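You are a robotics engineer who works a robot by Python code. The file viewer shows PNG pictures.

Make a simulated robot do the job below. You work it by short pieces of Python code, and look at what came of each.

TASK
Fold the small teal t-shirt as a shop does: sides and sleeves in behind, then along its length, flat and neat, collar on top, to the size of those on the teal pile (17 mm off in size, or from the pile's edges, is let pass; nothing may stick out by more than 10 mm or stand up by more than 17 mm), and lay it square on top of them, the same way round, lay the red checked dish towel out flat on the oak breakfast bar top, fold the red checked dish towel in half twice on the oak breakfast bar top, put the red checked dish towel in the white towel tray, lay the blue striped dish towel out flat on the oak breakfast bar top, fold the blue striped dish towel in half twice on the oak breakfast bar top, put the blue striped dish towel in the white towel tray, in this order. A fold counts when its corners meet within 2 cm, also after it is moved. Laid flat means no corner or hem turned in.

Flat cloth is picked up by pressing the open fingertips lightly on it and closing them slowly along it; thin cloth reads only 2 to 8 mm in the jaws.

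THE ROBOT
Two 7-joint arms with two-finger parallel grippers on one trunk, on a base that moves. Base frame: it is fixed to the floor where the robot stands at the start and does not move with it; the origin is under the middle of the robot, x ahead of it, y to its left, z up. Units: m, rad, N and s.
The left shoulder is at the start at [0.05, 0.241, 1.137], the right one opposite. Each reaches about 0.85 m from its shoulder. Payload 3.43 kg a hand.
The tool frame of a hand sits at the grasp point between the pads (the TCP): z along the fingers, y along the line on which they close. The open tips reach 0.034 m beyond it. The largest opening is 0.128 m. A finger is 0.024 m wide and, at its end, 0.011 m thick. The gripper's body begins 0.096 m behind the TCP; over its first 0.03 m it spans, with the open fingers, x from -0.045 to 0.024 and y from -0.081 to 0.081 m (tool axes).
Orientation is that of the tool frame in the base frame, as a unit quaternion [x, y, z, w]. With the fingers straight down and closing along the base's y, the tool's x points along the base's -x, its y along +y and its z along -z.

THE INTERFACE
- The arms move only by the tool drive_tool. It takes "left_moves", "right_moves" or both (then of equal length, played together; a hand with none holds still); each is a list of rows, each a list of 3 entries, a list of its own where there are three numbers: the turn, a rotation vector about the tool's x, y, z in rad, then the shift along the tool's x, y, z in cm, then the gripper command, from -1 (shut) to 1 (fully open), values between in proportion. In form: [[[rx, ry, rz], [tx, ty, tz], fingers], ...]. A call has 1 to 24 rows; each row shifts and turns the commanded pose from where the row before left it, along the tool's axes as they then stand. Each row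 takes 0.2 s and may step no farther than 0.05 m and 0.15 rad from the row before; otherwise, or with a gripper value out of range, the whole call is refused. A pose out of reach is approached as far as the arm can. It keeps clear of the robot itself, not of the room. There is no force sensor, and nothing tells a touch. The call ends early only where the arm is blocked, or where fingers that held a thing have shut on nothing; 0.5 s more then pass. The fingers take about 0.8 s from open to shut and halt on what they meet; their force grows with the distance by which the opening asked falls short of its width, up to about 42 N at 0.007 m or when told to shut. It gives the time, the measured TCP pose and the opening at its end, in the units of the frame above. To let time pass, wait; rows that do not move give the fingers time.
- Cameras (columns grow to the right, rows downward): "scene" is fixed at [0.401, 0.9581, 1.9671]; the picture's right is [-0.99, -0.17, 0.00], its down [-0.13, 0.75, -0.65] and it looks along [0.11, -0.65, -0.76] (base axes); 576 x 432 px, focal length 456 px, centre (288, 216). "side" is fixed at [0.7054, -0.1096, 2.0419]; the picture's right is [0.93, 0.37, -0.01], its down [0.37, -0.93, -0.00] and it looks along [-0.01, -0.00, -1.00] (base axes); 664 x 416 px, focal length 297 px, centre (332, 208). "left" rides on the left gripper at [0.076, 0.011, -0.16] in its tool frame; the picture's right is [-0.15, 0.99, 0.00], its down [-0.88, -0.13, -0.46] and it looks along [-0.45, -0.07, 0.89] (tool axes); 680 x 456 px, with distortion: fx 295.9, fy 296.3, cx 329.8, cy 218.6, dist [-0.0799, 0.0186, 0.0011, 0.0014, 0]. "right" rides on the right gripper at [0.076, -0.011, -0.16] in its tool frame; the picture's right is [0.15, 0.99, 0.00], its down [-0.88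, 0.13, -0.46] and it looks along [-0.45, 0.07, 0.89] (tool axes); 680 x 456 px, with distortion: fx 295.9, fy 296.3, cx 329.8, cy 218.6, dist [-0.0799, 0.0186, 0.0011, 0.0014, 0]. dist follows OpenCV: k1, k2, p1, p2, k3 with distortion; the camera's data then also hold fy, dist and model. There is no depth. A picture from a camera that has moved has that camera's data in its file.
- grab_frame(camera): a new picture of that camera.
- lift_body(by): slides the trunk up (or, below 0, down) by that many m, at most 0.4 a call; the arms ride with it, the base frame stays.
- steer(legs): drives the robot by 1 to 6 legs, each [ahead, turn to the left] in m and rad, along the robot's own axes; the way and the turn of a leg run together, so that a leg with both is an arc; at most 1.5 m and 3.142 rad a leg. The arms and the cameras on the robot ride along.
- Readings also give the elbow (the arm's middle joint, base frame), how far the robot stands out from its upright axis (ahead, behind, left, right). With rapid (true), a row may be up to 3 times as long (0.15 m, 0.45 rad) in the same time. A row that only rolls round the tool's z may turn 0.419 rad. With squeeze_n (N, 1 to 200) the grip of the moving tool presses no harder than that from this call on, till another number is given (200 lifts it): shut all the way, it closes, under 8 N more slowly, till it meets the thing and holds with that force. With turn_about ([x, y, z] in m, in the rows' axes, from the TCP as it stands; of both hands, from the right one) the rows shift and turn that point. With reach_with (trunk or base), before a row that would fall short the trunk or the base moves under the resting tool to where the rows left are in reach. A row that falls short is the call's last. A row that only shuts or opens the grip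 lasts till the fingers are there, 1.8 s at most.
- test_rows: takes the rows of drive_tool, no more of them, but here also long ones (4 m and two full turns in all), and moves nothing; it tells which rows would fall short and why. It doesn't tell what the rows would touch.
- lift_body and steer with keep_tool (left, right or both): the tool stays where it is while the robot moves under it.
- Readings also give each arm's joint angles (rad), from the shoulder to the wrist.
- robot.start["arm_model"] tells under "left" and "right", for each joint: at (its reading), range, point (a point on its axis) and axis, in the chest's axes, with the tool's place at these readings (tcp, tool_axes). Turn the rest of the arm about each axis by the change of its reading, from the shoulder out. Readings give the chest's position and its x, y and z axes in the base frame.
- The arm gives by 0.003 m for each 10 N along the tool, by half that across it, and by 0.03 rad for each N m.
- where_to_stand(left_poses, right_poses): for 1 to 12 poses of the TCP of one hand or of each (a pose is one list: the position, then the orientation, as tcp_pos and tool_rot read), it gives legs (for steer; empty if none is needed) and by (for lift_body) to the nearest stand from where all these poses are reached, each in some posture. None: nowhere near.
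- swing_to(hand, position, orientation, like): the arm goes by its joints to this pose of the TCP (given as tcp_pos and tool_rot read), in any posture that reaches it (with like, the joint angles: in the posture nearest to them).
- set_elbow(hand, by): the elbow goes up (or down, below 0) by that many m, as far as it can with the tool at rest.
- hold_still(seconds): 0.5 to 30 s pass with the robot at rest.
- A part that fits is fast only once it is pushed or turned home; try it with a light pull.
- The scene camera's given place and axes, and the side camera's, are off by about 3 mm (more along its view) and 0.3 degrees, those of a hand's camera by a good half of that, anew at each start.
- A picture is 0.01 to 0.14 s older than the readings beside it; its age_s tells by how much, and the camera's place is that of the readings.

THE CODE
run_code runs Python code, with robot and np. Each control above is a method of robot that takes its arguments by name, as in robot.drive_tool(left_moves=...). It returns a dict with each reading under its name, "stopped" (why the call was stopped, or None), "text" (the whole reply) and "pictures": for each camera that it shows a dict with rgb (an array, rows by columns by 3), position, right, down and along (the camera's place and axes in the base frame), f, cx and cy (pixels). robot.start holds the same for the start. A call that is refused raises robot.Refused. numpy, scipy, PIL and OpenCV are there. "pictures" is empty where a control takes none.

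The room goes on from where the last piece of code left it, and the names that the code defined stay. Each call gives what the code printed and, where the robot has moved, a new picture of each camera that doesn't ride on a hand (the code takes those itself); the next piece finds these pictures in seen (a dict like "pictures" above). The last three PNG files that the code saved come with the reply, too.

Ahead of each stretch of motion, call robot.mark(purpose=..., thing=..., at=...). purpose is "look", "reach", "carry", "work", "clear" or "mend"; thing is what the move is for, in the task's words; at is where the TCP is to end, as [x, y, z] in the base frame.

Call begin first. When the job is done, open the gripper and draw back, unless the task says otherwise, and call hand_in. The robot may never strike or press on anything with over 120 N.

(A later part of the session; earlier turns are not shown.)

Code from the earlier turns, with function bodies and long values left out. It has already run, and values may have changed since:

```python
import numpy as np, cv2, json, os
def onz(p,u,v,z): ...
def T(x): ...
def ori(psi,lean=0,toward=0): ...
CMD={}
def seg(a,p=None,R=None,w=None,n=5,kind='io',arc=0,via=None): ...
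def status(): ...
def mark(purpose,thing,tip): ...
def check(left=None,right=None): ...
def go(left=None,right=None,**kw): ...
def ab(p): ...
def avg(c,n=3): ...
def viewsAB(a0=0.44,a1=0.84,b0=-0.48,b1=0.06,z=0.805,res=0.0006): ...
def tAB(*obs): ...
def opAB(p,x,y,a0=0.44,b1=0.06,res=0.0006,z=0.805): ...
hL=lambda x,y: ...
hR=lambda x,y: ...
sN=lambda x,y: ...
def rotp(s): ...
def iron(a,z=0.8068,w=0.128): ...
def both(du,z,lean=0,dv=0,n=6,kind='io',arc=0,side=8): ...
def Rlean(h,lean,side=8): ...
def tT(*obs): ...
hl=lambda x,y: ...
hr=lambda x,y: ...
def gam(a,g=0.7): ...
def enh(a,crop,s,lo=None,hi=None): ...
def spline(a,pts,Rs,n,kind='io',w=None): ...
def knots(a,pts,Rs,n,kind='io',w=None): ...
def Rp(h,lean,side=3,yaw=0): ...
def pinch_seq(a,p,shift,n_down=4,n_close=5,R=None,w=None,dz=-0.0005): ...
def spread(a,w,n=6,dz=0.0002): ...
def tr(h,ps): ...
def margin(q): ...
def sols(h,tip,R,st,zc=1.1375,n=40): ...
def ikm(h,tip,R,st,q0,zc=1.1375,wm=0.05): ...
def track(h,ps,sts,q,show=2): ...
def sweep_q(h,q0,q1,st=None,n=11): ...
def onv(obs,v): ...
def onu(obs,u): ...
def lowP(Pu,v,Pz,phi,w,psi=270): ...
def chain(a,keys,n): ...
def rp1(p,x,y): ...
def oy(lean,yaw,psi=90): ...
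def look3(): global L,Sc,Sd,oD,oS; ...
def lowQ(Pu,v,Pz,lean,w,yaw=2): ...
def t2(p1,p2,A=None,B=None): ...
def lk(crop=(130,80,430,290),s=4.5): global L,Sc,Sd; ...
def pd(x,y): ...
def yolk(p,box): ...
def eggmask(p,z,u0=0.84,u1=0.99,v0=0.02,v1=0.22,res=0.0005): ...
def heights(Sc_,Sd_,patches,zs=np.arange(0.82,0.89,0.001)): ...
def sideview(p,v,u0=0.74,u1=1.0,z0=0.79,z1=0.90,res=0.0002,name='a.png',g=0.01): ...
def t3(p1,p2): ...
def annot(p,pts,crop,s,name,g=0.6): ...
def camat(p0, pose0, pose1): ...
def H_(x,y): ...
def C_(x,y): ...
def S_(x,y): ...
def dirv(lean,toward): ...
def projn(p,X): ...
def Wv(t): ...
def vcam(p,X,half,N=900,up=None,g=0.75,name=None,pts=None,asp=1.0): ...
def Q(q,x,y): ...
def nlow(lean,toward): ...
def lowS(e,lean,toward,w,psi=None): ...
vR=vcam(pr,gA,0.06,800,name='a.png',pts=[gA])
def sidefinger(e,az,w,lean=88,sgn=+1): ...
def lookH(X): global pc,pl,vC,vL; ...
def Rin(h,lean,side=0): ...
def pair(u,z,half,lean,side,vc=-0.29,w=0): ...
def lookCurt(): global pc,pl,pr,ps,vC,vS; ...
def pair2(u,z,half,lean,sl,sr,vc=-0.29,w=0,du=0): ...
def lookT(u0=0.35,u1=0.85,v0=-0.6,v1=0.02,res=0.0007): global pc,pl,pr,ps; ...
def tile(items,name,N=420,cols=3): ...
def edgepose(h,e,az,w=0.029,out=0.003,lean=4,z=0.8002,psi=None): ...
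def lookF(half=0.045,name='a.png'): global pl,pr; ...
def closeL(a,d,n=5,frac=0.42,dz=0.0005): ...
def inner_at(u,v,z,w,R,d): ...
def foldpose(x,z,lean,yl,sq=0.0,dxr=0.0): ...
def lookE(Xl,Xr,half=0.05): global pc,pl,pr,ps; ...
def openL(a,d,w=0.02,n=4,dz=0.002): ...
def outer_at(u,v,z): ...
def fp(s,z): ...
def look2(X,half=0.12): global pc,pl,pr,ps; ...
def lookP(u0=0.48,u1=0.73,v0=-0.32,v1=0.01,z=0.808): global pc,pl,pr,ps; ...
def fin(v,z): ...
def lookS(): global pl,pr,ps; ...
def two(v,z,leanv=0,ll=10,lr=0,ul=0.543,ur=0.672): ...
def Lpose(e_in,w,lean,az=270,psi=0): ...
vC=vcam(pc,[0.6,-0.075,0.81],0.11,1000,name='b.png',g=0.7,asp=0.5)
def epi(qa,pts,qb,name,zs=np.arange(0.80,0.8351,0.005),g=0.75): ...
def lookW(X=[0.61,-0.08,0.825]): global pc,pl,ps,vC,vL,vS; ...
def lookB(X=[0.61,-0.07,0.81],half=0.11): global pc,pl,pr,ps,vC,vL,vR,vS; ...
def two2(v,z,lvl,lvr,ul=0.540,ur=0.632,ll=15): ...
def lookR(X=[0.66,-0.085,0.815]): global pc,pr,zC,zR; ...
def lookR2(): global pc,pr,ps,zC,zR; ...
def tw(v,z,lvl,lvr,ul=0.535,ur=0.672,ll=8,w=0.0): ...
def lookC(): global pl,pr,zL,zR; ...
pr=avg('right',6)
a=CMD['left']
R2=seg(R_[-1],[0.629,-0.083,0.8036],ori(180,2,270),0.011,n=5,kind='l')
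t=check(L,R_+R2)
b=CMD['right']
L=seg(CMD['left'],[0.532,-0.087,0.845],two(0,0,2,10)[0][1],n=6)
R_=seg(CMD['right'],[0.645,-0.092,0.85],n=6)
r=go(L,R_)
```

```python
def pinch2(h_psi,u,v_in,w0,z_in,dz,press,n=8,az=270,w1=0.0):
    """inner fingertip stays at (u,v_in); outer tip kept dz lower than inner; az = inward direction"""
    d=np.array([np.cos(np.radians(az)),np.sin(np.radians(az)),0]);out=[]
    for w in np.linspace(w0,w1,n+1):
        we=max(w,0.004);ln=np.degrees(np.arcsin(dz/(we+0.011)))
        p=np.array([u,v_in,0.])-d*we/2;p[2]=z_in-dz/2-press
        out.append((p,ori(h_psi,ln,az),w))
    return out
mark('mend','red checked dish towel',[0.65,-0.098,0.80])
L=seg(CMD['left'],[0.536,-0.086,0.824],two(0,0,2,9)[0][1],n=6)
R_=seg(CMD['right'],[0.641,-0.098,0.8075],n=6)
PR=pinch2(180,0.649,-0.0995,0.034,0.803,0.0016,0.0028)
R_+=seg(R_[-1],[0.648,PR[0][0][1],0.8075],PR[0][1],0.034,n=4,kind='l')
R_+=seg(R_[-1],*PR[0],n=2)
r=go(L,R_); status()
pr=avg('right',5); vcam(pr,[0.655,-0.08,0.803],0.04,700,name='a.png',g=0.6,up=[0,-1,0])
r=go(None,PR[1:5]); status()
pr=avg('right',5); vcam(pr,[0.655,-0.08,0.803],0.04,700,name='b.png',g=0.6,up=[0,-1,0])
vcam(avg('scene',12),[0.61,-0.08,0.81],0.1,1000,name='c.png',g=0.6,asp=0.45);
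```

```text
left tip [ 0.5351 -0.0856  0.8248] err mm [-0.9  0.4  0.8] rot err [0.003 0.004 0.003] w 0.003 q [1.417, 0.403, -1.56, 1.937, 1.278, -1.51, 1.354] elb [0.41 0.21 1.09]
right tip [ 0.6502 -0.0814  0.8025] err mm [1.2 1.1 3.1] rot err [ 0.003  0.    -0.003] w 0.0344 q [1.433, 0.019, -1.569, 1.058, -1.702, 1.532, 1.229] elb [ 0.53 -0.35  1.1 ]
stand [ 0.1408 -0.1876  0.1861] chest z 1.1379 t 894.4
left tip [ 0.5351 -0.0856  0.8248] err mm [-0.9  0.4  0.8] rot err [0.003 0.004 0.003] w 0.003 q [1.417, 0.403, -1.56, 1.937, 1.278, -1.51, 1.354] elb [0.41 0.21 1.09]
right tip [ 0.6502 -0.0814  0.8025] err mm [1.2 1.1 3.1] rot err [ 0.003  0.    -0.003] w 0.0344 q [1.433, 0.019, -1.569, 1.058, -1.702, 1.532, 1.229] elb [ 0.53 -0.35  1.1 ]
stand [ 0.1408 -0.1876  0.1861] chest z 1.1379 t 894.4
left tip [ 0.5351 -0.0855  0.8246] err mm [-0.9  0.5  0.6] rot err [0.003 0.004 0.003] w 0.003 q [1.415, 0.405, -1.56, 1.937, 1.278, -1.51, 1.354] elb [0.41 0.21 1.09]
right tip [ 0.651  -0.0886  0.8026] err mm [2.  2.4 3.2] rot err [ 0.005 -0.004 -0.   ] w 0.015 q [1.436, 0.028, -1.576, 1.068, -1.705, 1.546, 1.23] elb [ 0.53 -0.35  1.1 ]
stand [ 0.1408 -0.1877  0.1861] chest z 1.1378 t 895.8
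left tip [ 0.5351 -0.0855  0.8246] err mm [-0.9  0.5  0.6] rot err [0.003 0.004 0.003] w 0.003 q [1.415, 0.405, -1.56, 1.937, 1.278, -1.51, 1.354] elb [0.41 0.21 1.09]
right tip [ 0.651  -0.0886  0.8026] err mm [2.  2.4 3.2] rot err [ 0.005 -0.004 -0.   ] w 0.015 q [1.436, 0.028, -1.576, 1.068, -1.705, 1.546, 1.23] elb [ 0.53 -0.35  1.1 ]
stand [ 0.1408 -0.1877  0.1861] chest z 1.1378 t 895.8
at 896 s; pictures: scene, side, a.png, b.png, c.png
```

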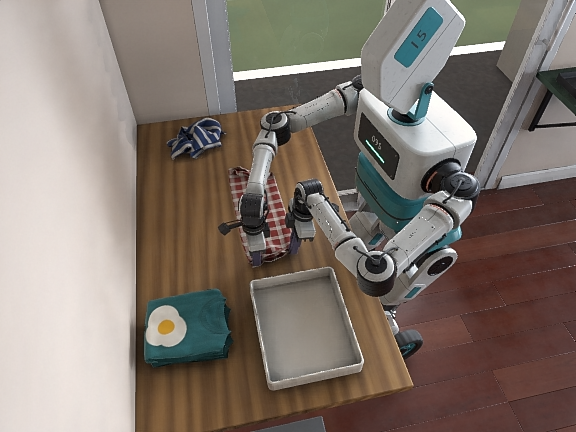

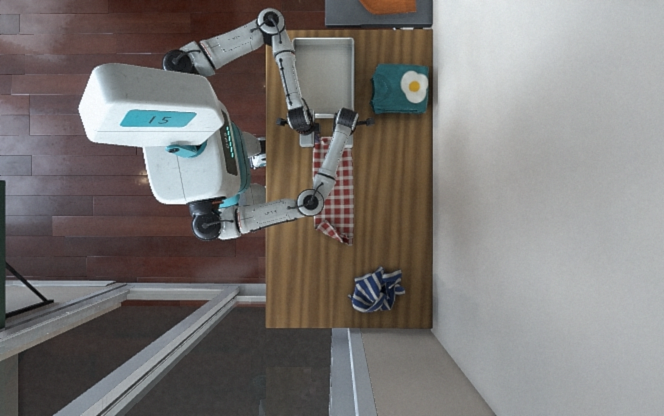

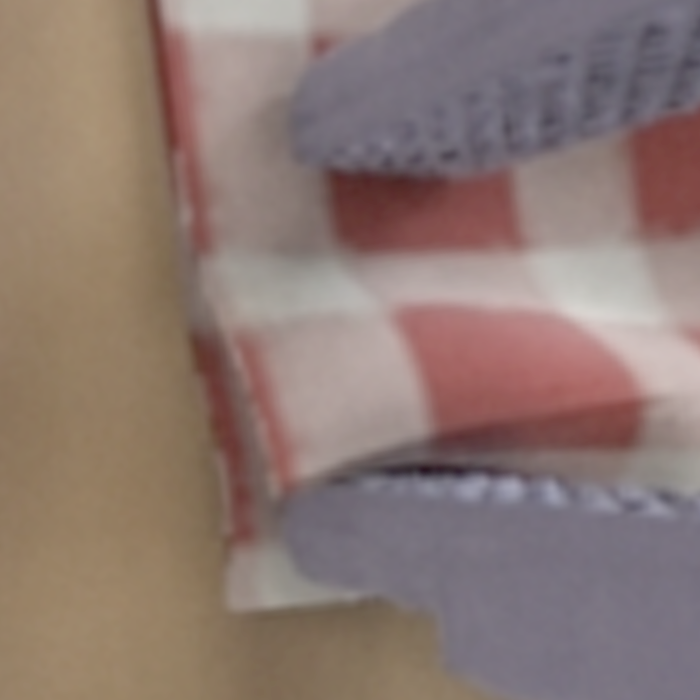

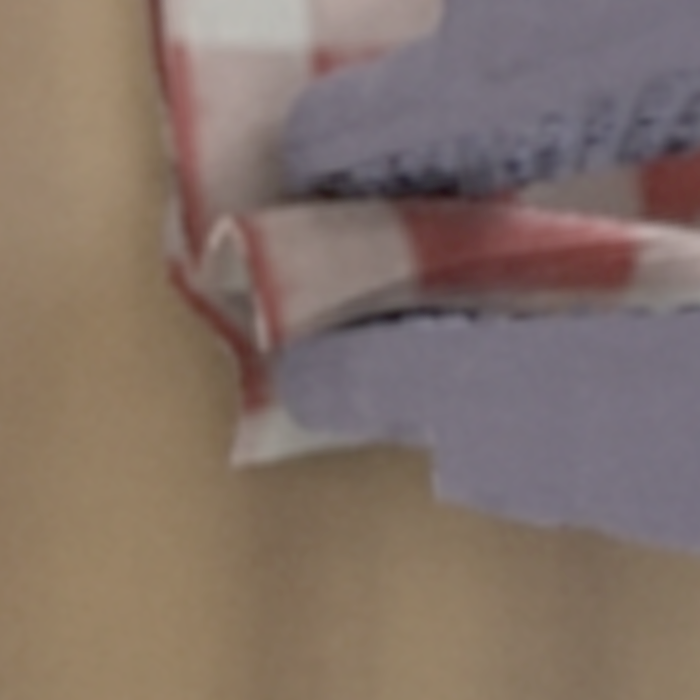

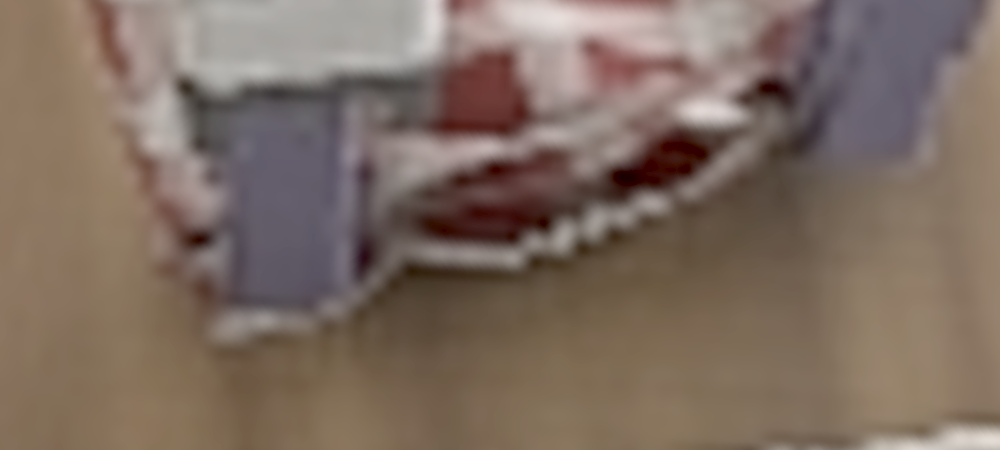

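```python
r=go(None,PR[5:]+[PR[-1]]); w1=r['right_gripper_width']
pr=avg('right',5); vcam(pr,[0.655,-0.09,0.803],0.04,700,name='a.png',g=0.6,up=[0,-1,0])
R_=seg(CMD['right'],[0.652,-0.097,0.83],ori(180,2,270),n=5); L=seg(CMD['left'],[0.534,-0.087,0.83],n=5)
r=go(L,R_); print(w1); status()
pr=avg('right',5); vcam(pr,[0.66,-0.09,0.825],0.045,700,name='b.png',g=0.6,up=[0,-1,0])
vcam(avg('scene',12),[0.61,-0.08,0.82],0.1,1000,name='c.png',g=0.6,asp=0.45);
```

```text
left tip [ 0.5351 -0.0855  0.8246] err mm [-0.9  0.5  0.6] rot err [0.003 0.004 0.003] w 0.003 q [1.415, 0.403, -1.56, 1.937, 1.278, -1.51, 1.354] elb [0.41 0.21 1.09]
right tip [ 0.651  -0.0957  0.8029] err mm [2.  1.8 3.5] rot err [ 0.006 -0.003  0.002] w 0.0029 q [1.445, 0.005, -1.593, 1.038, -1.705, 1.581, 1.223] elb [ 0.53 -0.34  1.1 ]
stand [ 0.1408 -0.1876  0.1861] chest z 1.1379 t 897.1
left tip [ 0.5333 -0.0866  0.8308] err mm [-0.7  0.4  0.8] rot err [0.003 0.004 0.003] w 0.003 q [1.426, 0.403, -1.55, 1.946, 1.29, -1.522, 1.361] elb [0.41 0.21 1.1 ]
right tip [ 0.6533 -0.0966  0.8297] err mm [ 1.3  0.4 -0.3] rot err [ 0.003  0.004 -0.001] w 0.0029 q [1.475, 0.077, -1.543, 1.124, -1.672, 1.578, 1.232] elb [ 0.54 -0.36  1.11]
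stand [ 0.1408 -0.1876  0.1861] chest z 1.1378 t 899.1
0.0029
left tip [ 0.5333 -0.0866  0.8308] err mm [-0.7  0.4  0.8] rot err [0.003 0.004 0.003] w 0.003 q [1.426, 0.403, -1.55, 1.946, 1.29, -1.522, 1.361] elb [0.41 0.21 1.1 ]
right tip [ 0.6533 -0.0966  0.8297] err mm [ 1.3  0.4 -0.3] rot err [ 0.003  0.004 -0.001] w 0.0029 q [1.475, 0.077, -1.543, 1.124, -1.672, 1.578, 1.232] elb [ 0.54 -0.36  1.11]
stand [ 0.1408 -0.1876  0.1861] chest z 1.1378 t 899.1
at 899 s; pictures: scene, side, a.png, b.png, c.png
```

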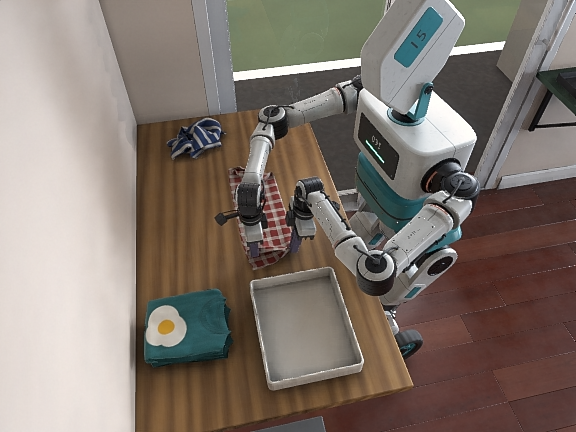

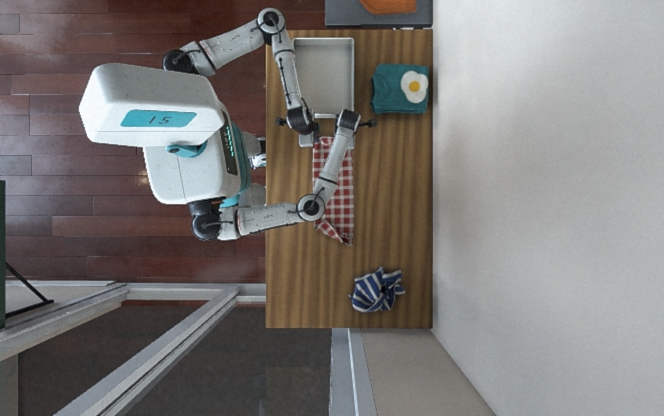

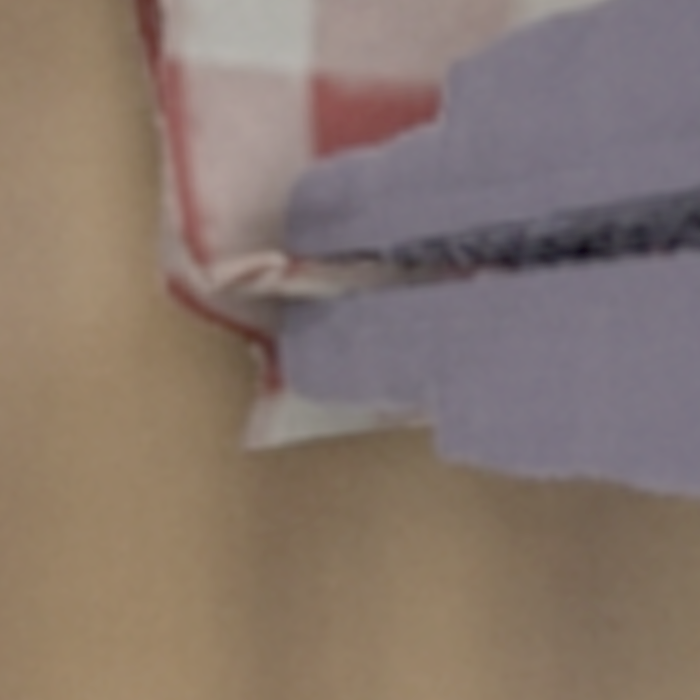

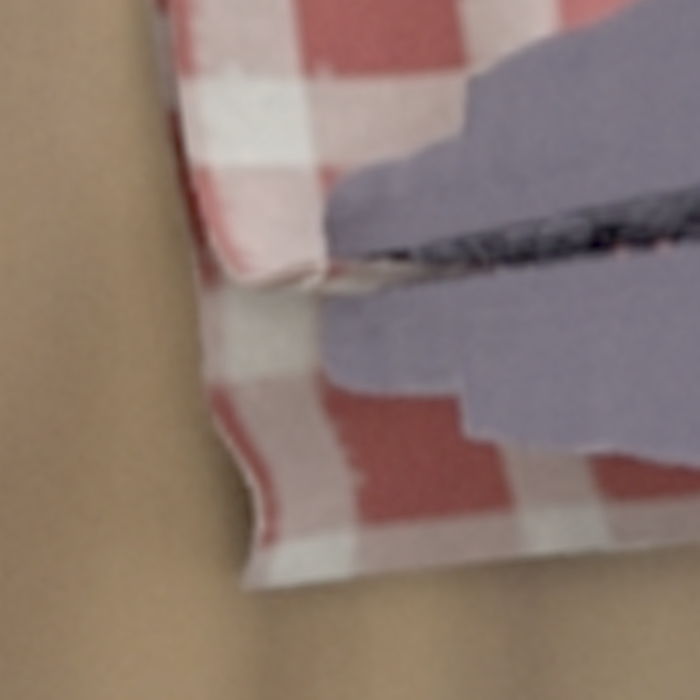

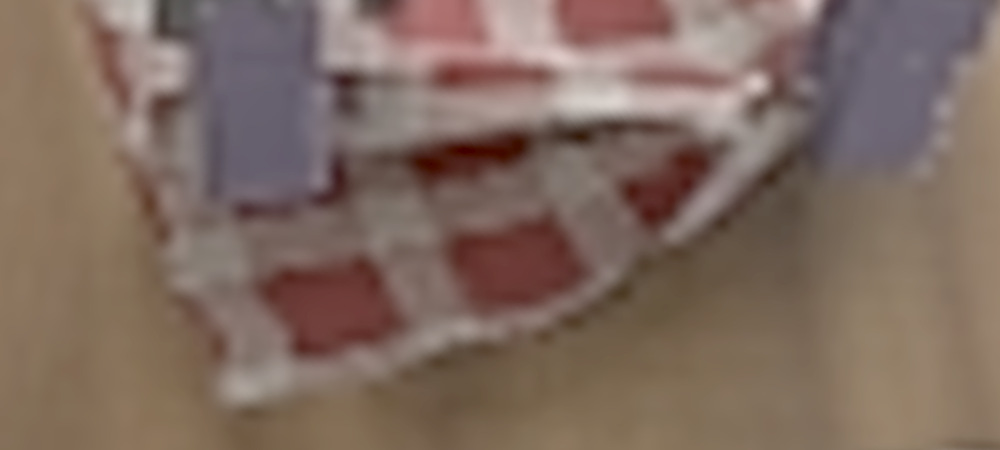

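```python
mark('mend','red checked dish towel',[0.604,-0.07,0.87])
b=CMD['right']
R_=seg(b,[0.652,-0.097,0.815],n=3)
R_+=seg(R_[-1],[0.652,-0.075,0.817],None,0.05,n=4,kind='l')
R_+=spline(R_[-1],[[0.645,-0.072,0.85],[0.612,-0.072,0.875]],[ori(180,6,270),ori(180,12,270)],7,w=[0.056,0.056])
a=CMD['left']
L=[a]*6+seg(a,[0.535,-0.086,0.842],two(0,0,2,25)[0][1],n=7)
chk=seg(R_[-1],[0.603,-0.078,0.808],n=3)+[(np.array([0.603,-0.088,0.8025]),ori(180,6,270),0.008)]
t=check(L,R_+chk);print(t)
if 'every row' in t:
    r=go(L,R_); status()
    lookB([0.61,-0.075,0.82],0.09)
```

```text
every row is in reach
left tip [ 0.5347 -0.0856  0.8421] err mm [-0.3  0.4  0.1] rot err [0.001 0.001 0.003] w 0.003 q [1.44, 0.445, -1.634, 2.199, 0.967, -1.518, 1.595] elb [0.4  0.22 1.1 ]
right tip [ 0.6138 -0.0718  0.8749] err mm [ 1.8  0.2 -0.1] rot err [ 0.003 -0.003 -0.   ] w 0.0559 q [1.571, -0.131, -1.562, 1.007, -1.63, 1.777, 1.318] elb [ 0.52 -0.3   1.14]
stand [ 0.1408 -0.1876  0.1861] chest z 1.1373 t 902.4
left tip [ 0.5347 -0.0856  0.8421] err mm [-0.3  0.4  0.1] rot err [0.001 0.001 0.003] w 0.003 q [1.44, 0.445, -1.634, 2.199, 0.967, -1.518, 1.595] elb [0.4  0.22 1.1 ]
right tip [ 0.6138 -0.0718  0.8749] err mm [ 1.8  0.2 -0.1] rot err [ 0.003 -0.003 -0.   ] w 0.0559 q [1.571, -0.131, -1.562, 1.007, -1.63, 1.777, 1.318] elb [ 0.52 -0.3   1.14]
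stand [ 0.1408 -0.1876  0.1861] chest z 1.1373 t 902.4
at 902 s; pictures: scene, side, a.png, b.png, c.png
```

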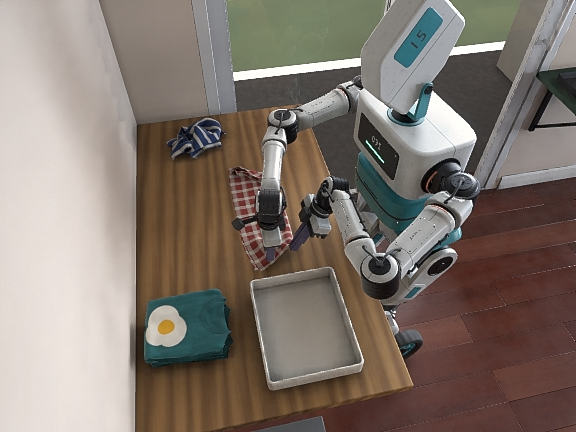

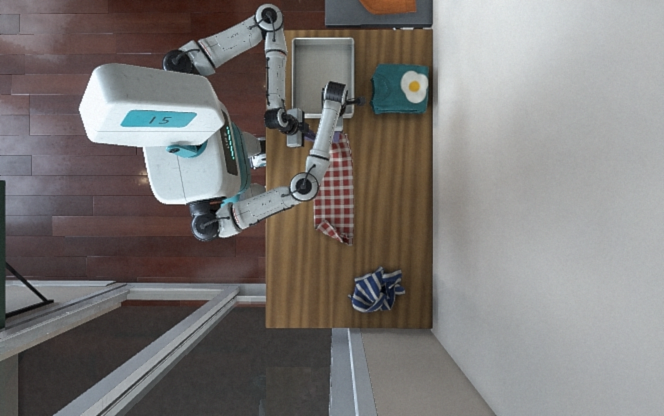

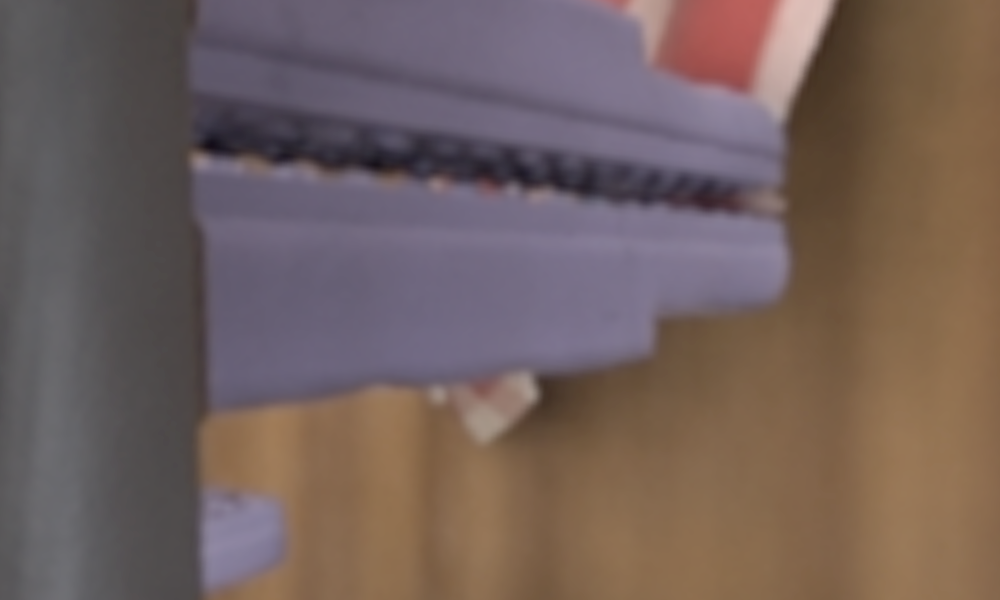

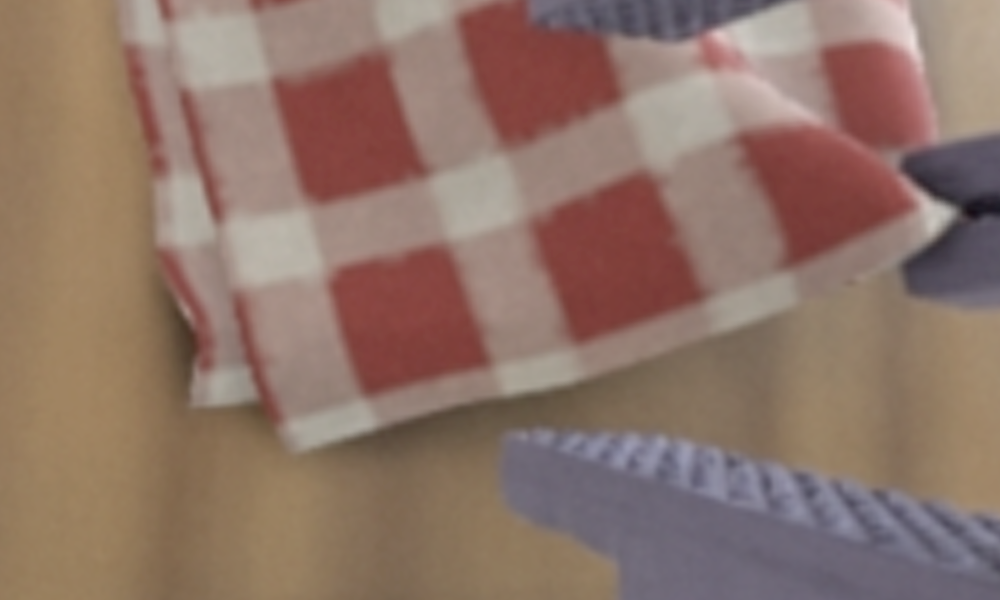

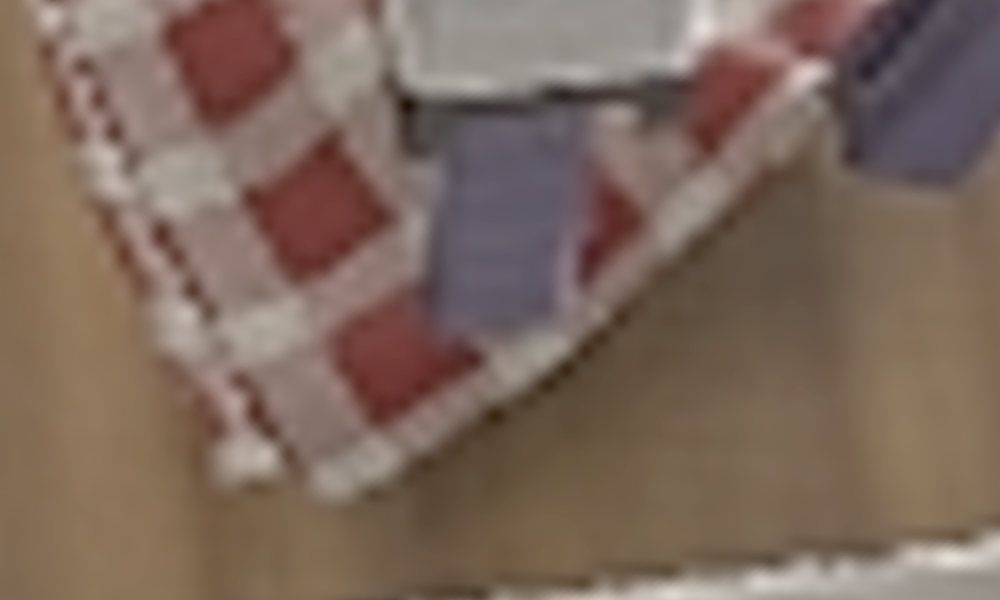

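```python
print('p2 hem .637',tT(Q(vR,540,385),Q(vC,535,372)))
print('p2 hem .597',tT(Q(vR,752,320),Q(vC,688,228)))
print('p1 corner',T(onz(vR,192,407,0.802)),'p2',T(onz(vR,295,453,0.801)))
```

```text
p2 hem .637 (array([ 0.6046, -0.0589,  0.821 ]), [0.0018, 0.0018])
p2 hem .597 (array([ 0.5765, -0.067 ,  0.8486]), [0.0018, 0.0018])
p1 corner [ 0.6618 -0.0558  0.802 ] p2 [ 0.6429 -0.0483  0.801 ]
at 902 s; pictures: none, as the robot has not moved
```

```python
mark('mend','red checked dish towel',[0.604,-0.09,0.805])
P0=lowS([0.604,-0.046,0.8035],17,270,0.052,psi=180)
R_=seg(CMD['right'],*P0,n=7)
for k in range(1,7):
    s=k/6; w=0.052+(0.011-0.052)*s; ln=17+(14-17)*s
    R_.append(lowS([0.604,-0.046+(-0.084+0.046)*s,0.8035-0.0005*s],ln,270,w,psi=180))
t=check(None,R_);print(t)
if 'every row' in t:
    r=go(None,R_); status()
    pr=avg('right',5); vR=vcam(pr,[0.63,-0.08,0.81],0.055,900,name='a.png',g=0.6,up=[0,-1,0],asp=0.8)
    vC=vcam(avg('scene',12),[0.61,-0.08,0.82],0.09,1000,name='b.png',g=0.6,asp=0.5)
```

```text
every row is in reach
left tip [ 0.5347 -0.0854  0.842 ] err mm [-0.3  0.6 -0. ] rot err [0.001 0.001 0.003] w 0.003 q [1.438, 0.445, -1.634, 2.199, 0.969, -1.518, 1.595] elb [0.4  0.22 1.1 ]
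right tip [ 0.6053 -0.0884  0.8049] err mm [1.3 0.9 0.6] rot err [-0.002  0.003 -0.002] w 0.0101 q [1.459, -0.112, -1.649, 1.042, -1.686, 1.7, 1.347] elb [ 0.52 -0.31  1.1 ]
stand [ 0.1408 -0.1876  0.1861] chest z 1.1373 t 905.5
left tip [ 0.5347 -0.0854  0.842 ] err mm [-0.3  0.6 -0. ] rot err [0.001 0.001 0.003] w 0.003 q [1.438, 0.445, -1.634, 2.199, 0.969, -1.518, 1.595] elb [0.4  0.22 1.1 ]
right tip [ 0.6053 -0.0884  0.8049] err mm [1.3 0.9 0.6] rot err [-0.002  0.003 -0.002] w 0.0101 q [1.459, -0.112, -1.649, 1.042, -1.686, 1.7, 1.347] elb [ 0.52 -0.31  1.1 ]
stand [ 0.1408 -0.1876  0.1861] chest z 1.1373 t 905.5
at 906 s; pictures: scene, side, a.png, b.png
```

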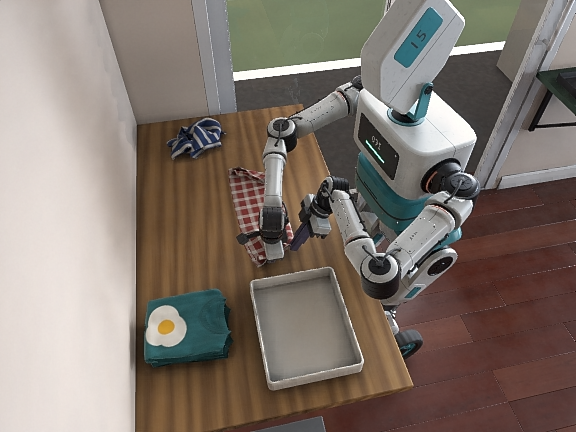

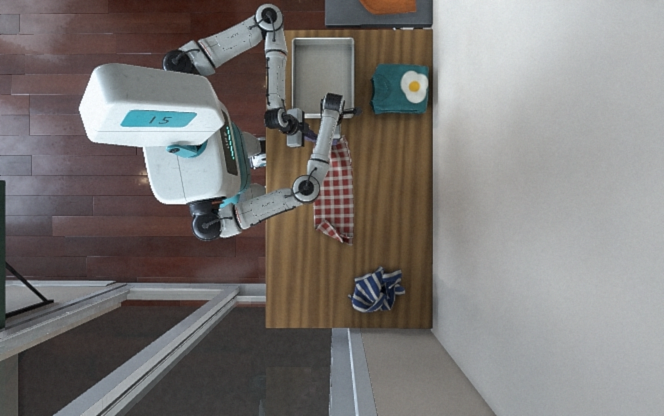

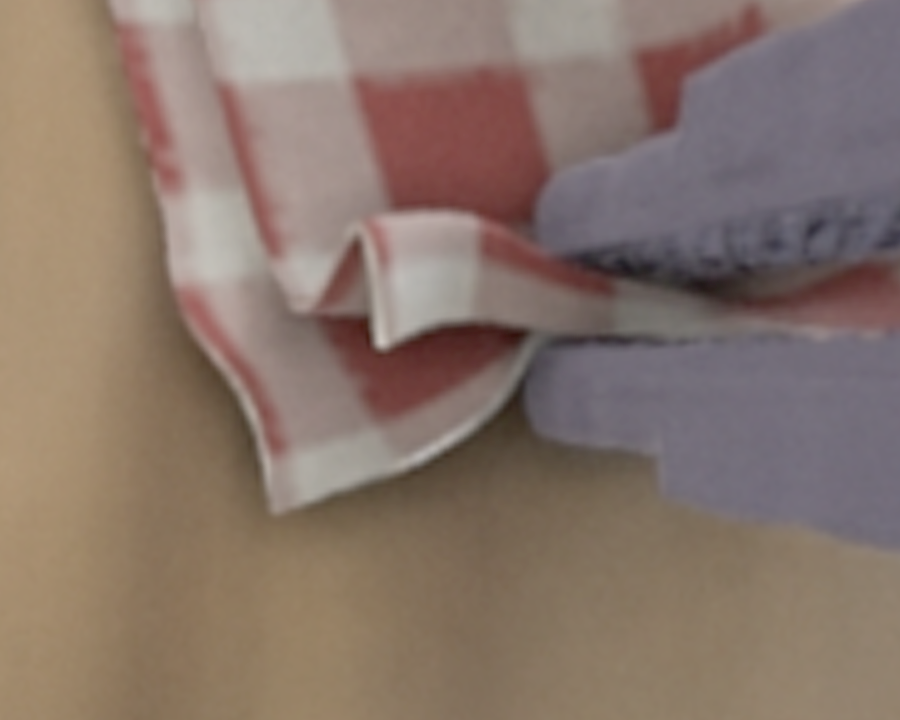

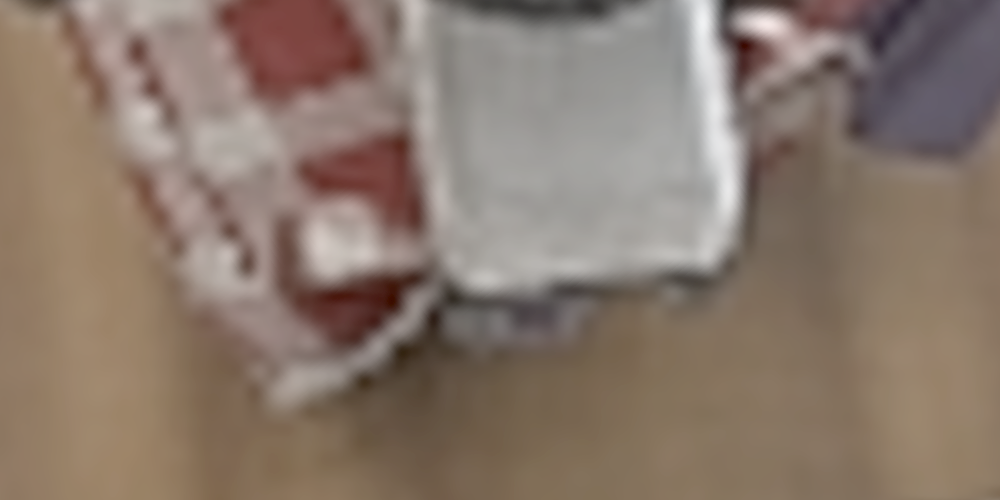

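```python
mark('mend','red checked dish towel',[0.65,-0.09,0.805])
R_=seg(CMD['right'],*lowS([0.634,-0.085,0.8028],12,270,0.011,psi=180),n=7)
L=seg(CMD['left'],[0.535,-0.085,0.822],two(0,0,2,17)[0][1],n=7)
r=go(L,R_); status()
def lookZ():
    global pr,vR,vC
    X=CMD['right'][0]+np.array([0.018,0.005,0.005])
    pr=avg('right',5); vR=vcam(pr,X,0.055,900,name='a.png',g=0.6,up=[0,-1,0],asp=0.8)
    vC=vcam(avg('scene',12),[0.61,-0.08,X[2]],0.1,1000,name='b.png',g=0.6,asp=0.45)
lookZ()
```

```text
STOPPED stopped in row 1 (right hand): the held thing left the tool; the commanded pose is now the measured one 0.028926373254562647
left tip [ 0.5347 -0.0856  0.842 ] err mm [-0.3 -0.6 20. ] rot err [ 0.002 -0.139  0.005] w 0.003 q [1.438, 0.445, -1.634, 2.199, 0.969, -1.518, 1.595] elb [0.4  0.22 1.1 ]
right tip [ 0.6052 -0.0883  0.8044] err mm [-28.8   2.1   0.5] rot err [-0.039  0.003 -0.002] w 0.0122 q [1.459, -0.112, -1.651, 1.04, -1.686, 1.698, 1.347] elb [ 0.52 -0.31  1.1 ]
stand [ 0.1408 -0.1876  0.1861] chest z 1.1373 t 906.0
Traceback (most recent call last):
  File "code362", line 4, in <module>
    r=go(L,R_); status()
  File "code45", line 14, in go
    return _go(out.get('left'),out.get('right'),**kw)
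  File "code16", line 26, in go
    print('STOPPED',r['stopped'],off);status();sync();raise RuntimeError('stopped')
                                                      ^^^^^^^^^^^^^^^^^^^^^^^^^^^^^
RuntimeError: stopped
at 906 s; pictures: scene, side
```

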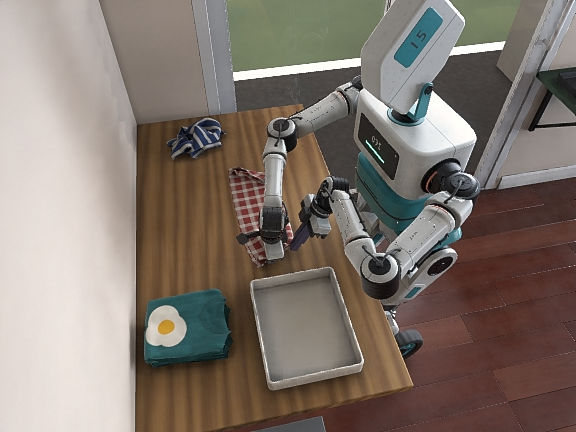

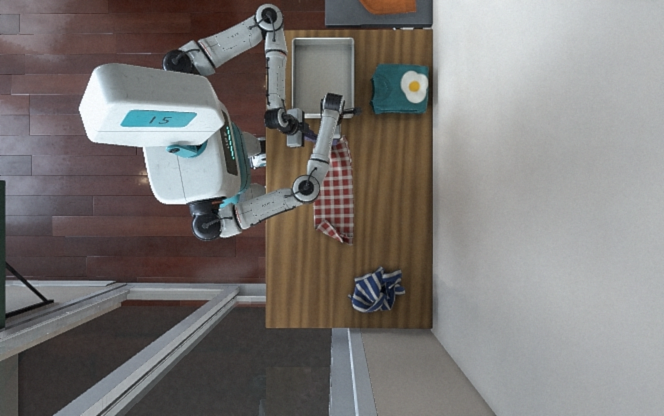

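```python
print(CMD['left'][2],CMD['right'][2],CMD['left'][0],CMD['right'][0])
def lookZ():
    global pr,vR,vC
    X=CMD['right'][0]+np.array([0.018,0.005,0.005])
    pr=avg('right',5); vR=vcam(pr,X,0.055,900,name='a.png',g=0.6,up=[0,-1,0],asp=0.8)
    vC=vcam(avg('scene',12),[0.61,-0.08,X[2]],0.1,1000,name='b.png',g=0.6,asp=0.45)
lookZ()
```

```text
0.0 0.011 [ 0.5347 -0.0856  0.842 ] [ 0.6052 -0.0883  0.8044]
at 906 s; pictures: a.png, b.png
```

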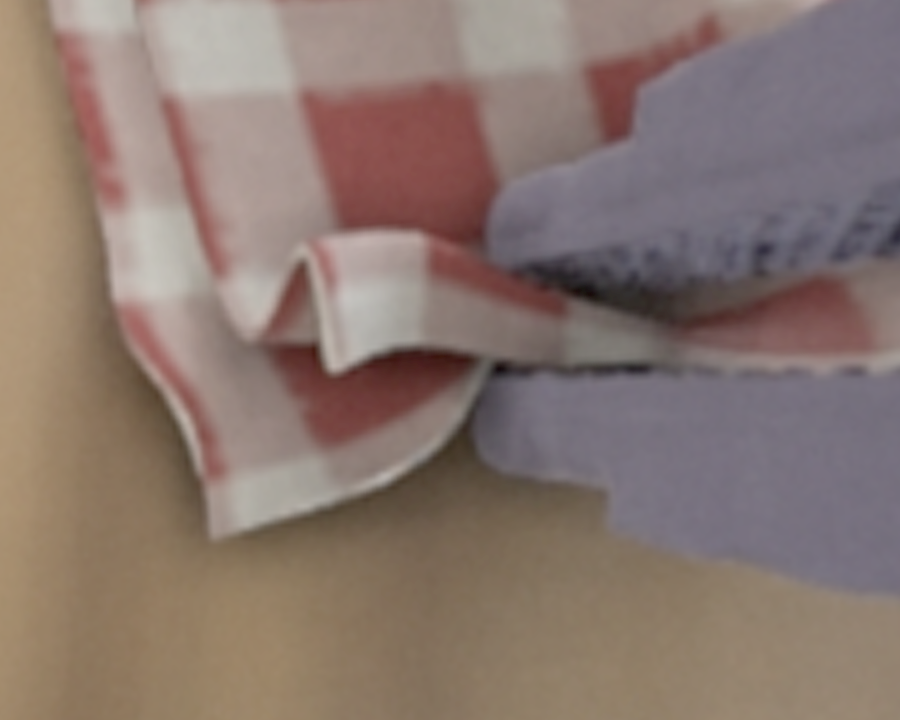

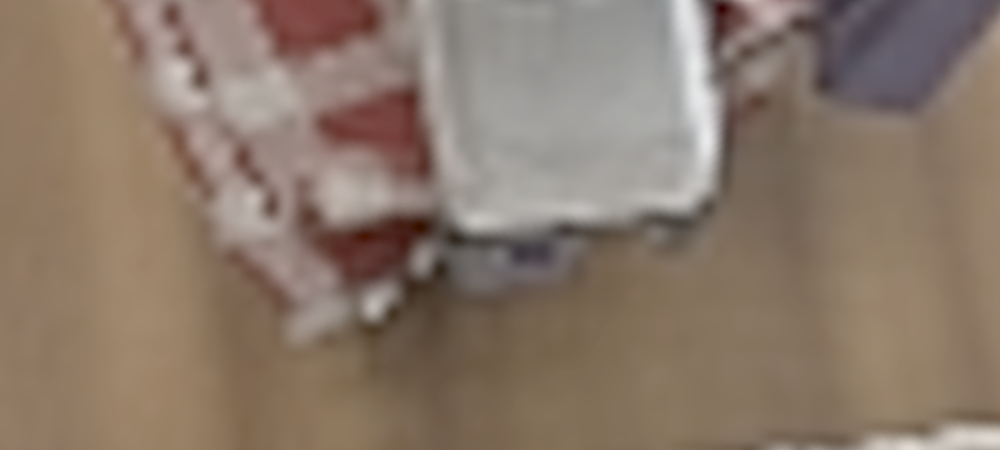

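```python
R_=seg(CMD['right'],*lowS([0.634,-0.085,0.8028],12,270,0.011,psi=180),n=7)
L=seg(CMD['left'],[0.535,-0.085,0.822],two(0,0,2,17)[0][1],n=7)
r=go(L,R_)
lookZ()
```

```text
left tip [ 0.5357 -0.0855  0.8224] err mm [ 0.7 -0.5  0.4] rot err [ 0.002 -0.004  0.002] w 0.003 q [1.415, 0.431, -1.613, 2.073, 1.1, -1.484, 1.48] elb [0.4  0.22 1.09]
right tip [ 0.6337 -0.09    0.8041] err mm [-0.3  0.3  0.1] rot err [-0.003  0.    -0.   ] w 0.0122 q [1.461, -0.108, -1.642, 0.949, -1.691, 1.662, 1.25] elb [ 0.52 -0.31  1.1 ]
stand [ 0.1408 -0.1876  0.1861] chest z 1.1373 t 907.7
at 908 s; pictures: scene, side, a.png, b.png
```

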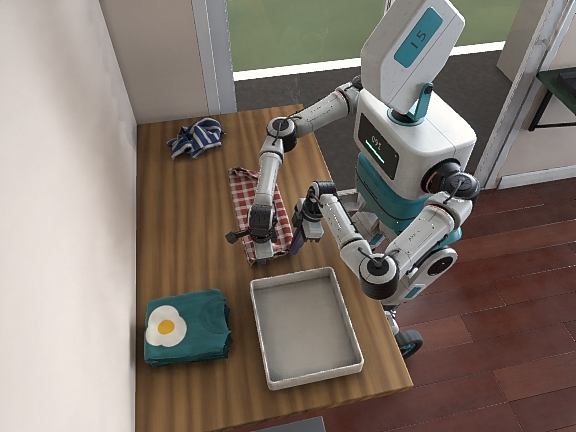

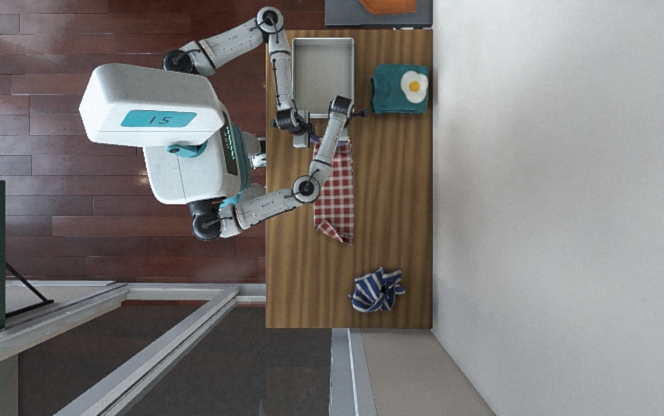

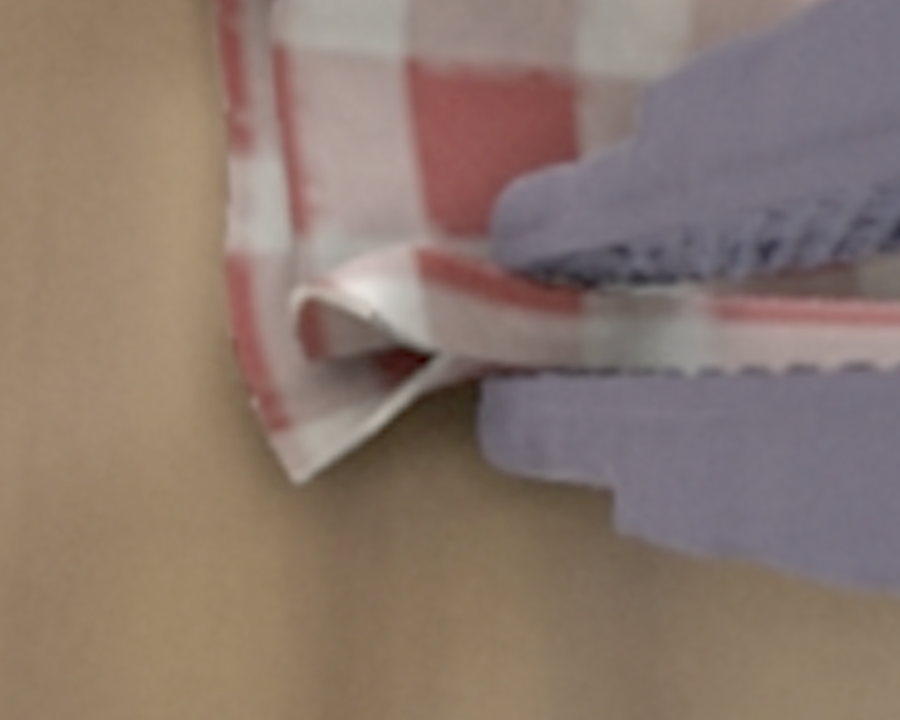

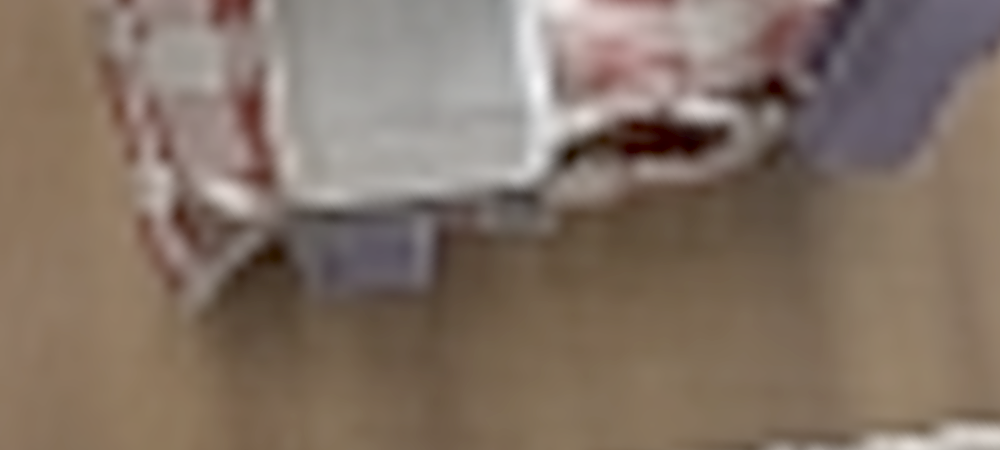

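```python
R_=seg(CMD['right'],*lowS([0.657,-0.086,0.8028],11,270,0.011,psi=180),n=6)
L=seg(CMD['left'],[0.534,-0.085,0.815],two(0,0,2,10)[0][1],n=6)
r=go(L,R_)
lookZ()
```

```text
STOPPED stopped in row 5 (right hand): the held thing left the tool; the commanded pose is now the measured one 0.006420904837963142
left tip [ 0.5344 -0.0853  0.8174] err mm [ 0.4 -0.3  2.4] rot err [-0.002 -0.033  0.002] w 0.003 q [1.408, 0.421, -1.59, 1.991, 1.203, -1.482, 1.4] elb [0.41 0.22 1.09]
right tip [ 0.6506 -0.0911  0.8035] err mm [-6.4  0.3 -0.3] rot err [-0.003  0.005 -0.001] w 0.0108 q [1.461, -0.119, -1.637, 0.867, -1.689, 1.642, 1.178] elb [ 0.52 -0.31  1.1 ]
stand [ 0.1408 -0.1876  0.1861] chest z 1.1373 t 908.9
Traceback (most recent call last):
  File "code365", line 3, in <module>
    r=go(L,R_)
  File "code45", line 14, in go
    return _go(out.get('left'),out.get('right'),**kw)
  File "code16", line 26, in go
    print('STOPPED',r['stopped'],off);status();sync();raise RuntimeError('stopped')
                                                      ^^^^^^^^^^^^^^^^^^^^^^^^^^^^^
RuntimeError: stopped
at 909 s; pictures: scene, side
```

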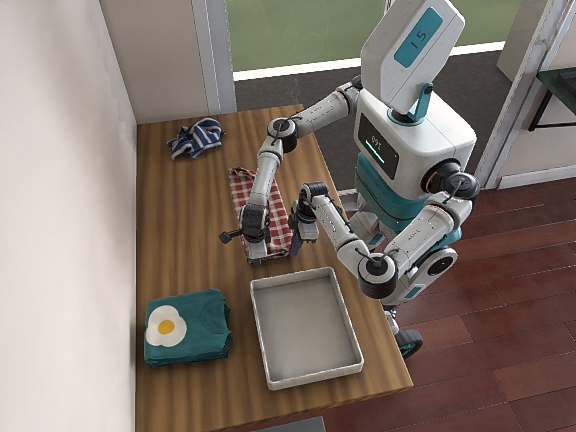

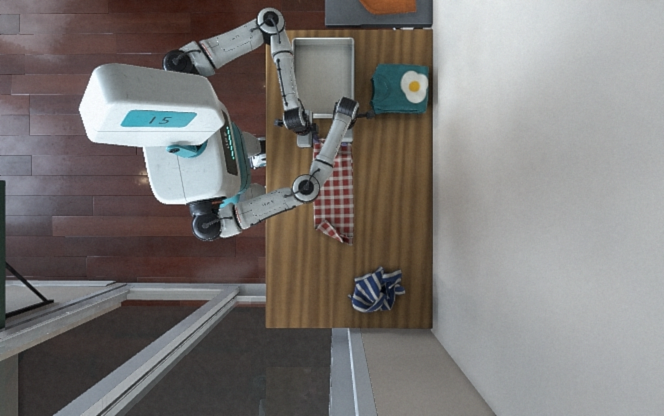

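```python
lookZ()
```

```text
at 909 s; pictures: a.png, b.png
```

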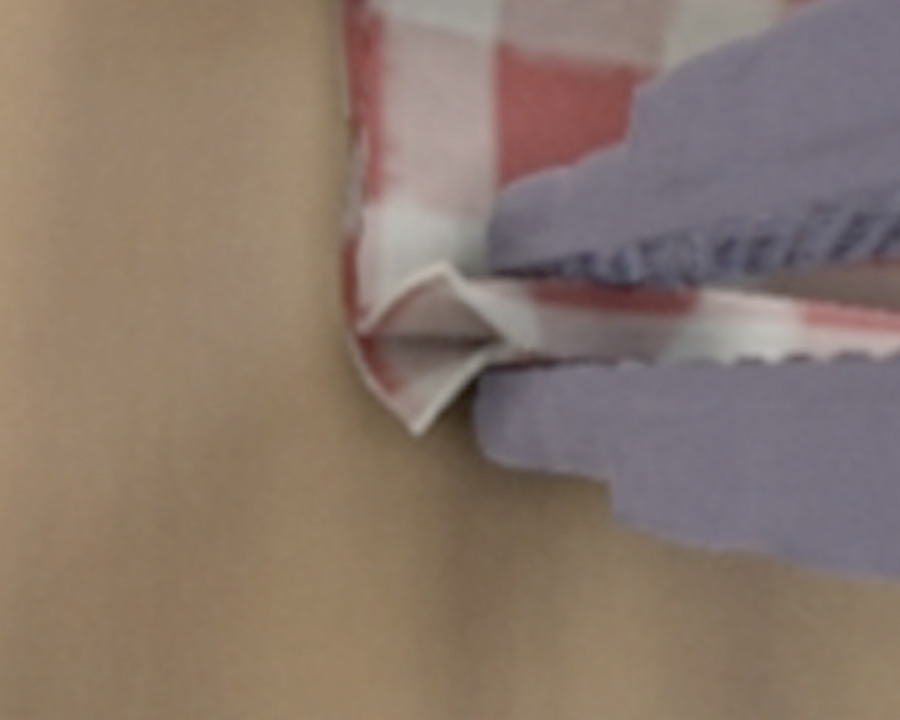

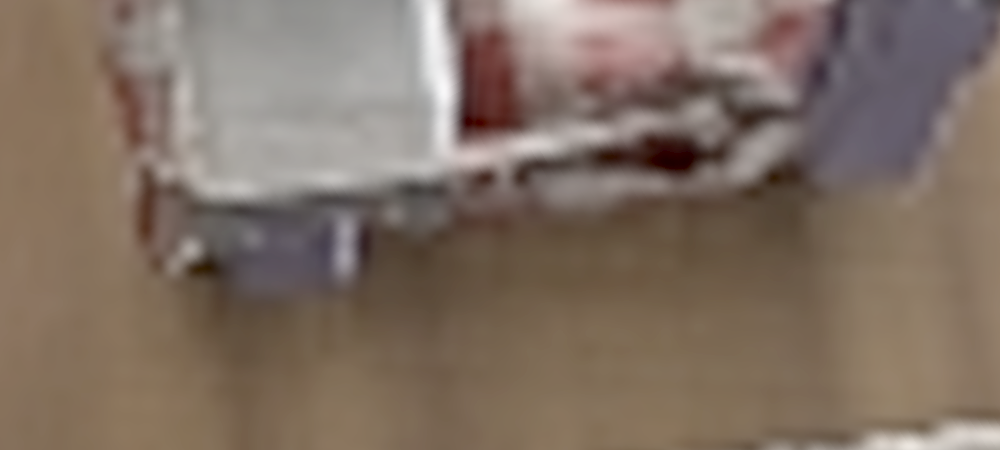

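```python
b=CMD['right']
R_=seg(b,[0.651,-0.0925,0.8032],None,0.0,n=2,kind='l'); R_+=[R_[-1]]
r=go(None,R_)
R_=seg(CMD['right'],[0.651,-0.097,0.845],ori(180,6,270),n=5); L=seg(CMD['left'],[0.535,-0.088,0.85],two(0,0,2,8)[0][1],n=5)
r=go(L,R_)
lookZ()
```

```text
left tip [ 0.5345 -0.0852  0.8175] err mm [0.2 0.1 0.1] rot err [ 0.    -0.    -0.002] w 0.003 q [1.408, 0.421, -1.59, 1.991, 1.203, -1.482, 1.4] elb [0.41 0.22 1.09]
right tip [ 0.6506 -0.0915  0.8047] err mm [-0.4  1.   1.5] rot err [ 0.     0.002 -0.   ] w 0.0061 q [1.463, -0.117, -1.635, 0.871, -1.688, 1.644, 1.178] elb [ 0.52 -0.31  1.1 ]
stand [ 0.1408 -0.1876  0.1861] chest z 1.1373 t 914.8
left tip [ 0.5353 -0.0884  0.8502] err mm [ 0.3 -0.4  0.2] rot err [ 0.003 -0.003  0.003] w 0.003 q [1.461, 0.391, -1.52, 1.932, 1.346, -1.553, 1.353] elb [0.41 0.21 1.11]
right tip [ 0.6506 -0.0972  0.845 ] err mm [-0.4 -0.2 -0. ] rot err [-0.001  0.002 -0.   ] w 0.0029 q [1.52, 0.014, -1.569, 1.063, -1.649, 1.648, 1.234] elb [ 0.53 -0.35  1.12]
stand [ 0.1408 -0.1876  0.1861] chest z 1.1373 t 916.3
at 916 s; pictures: scene, side, a.png, b.png
```

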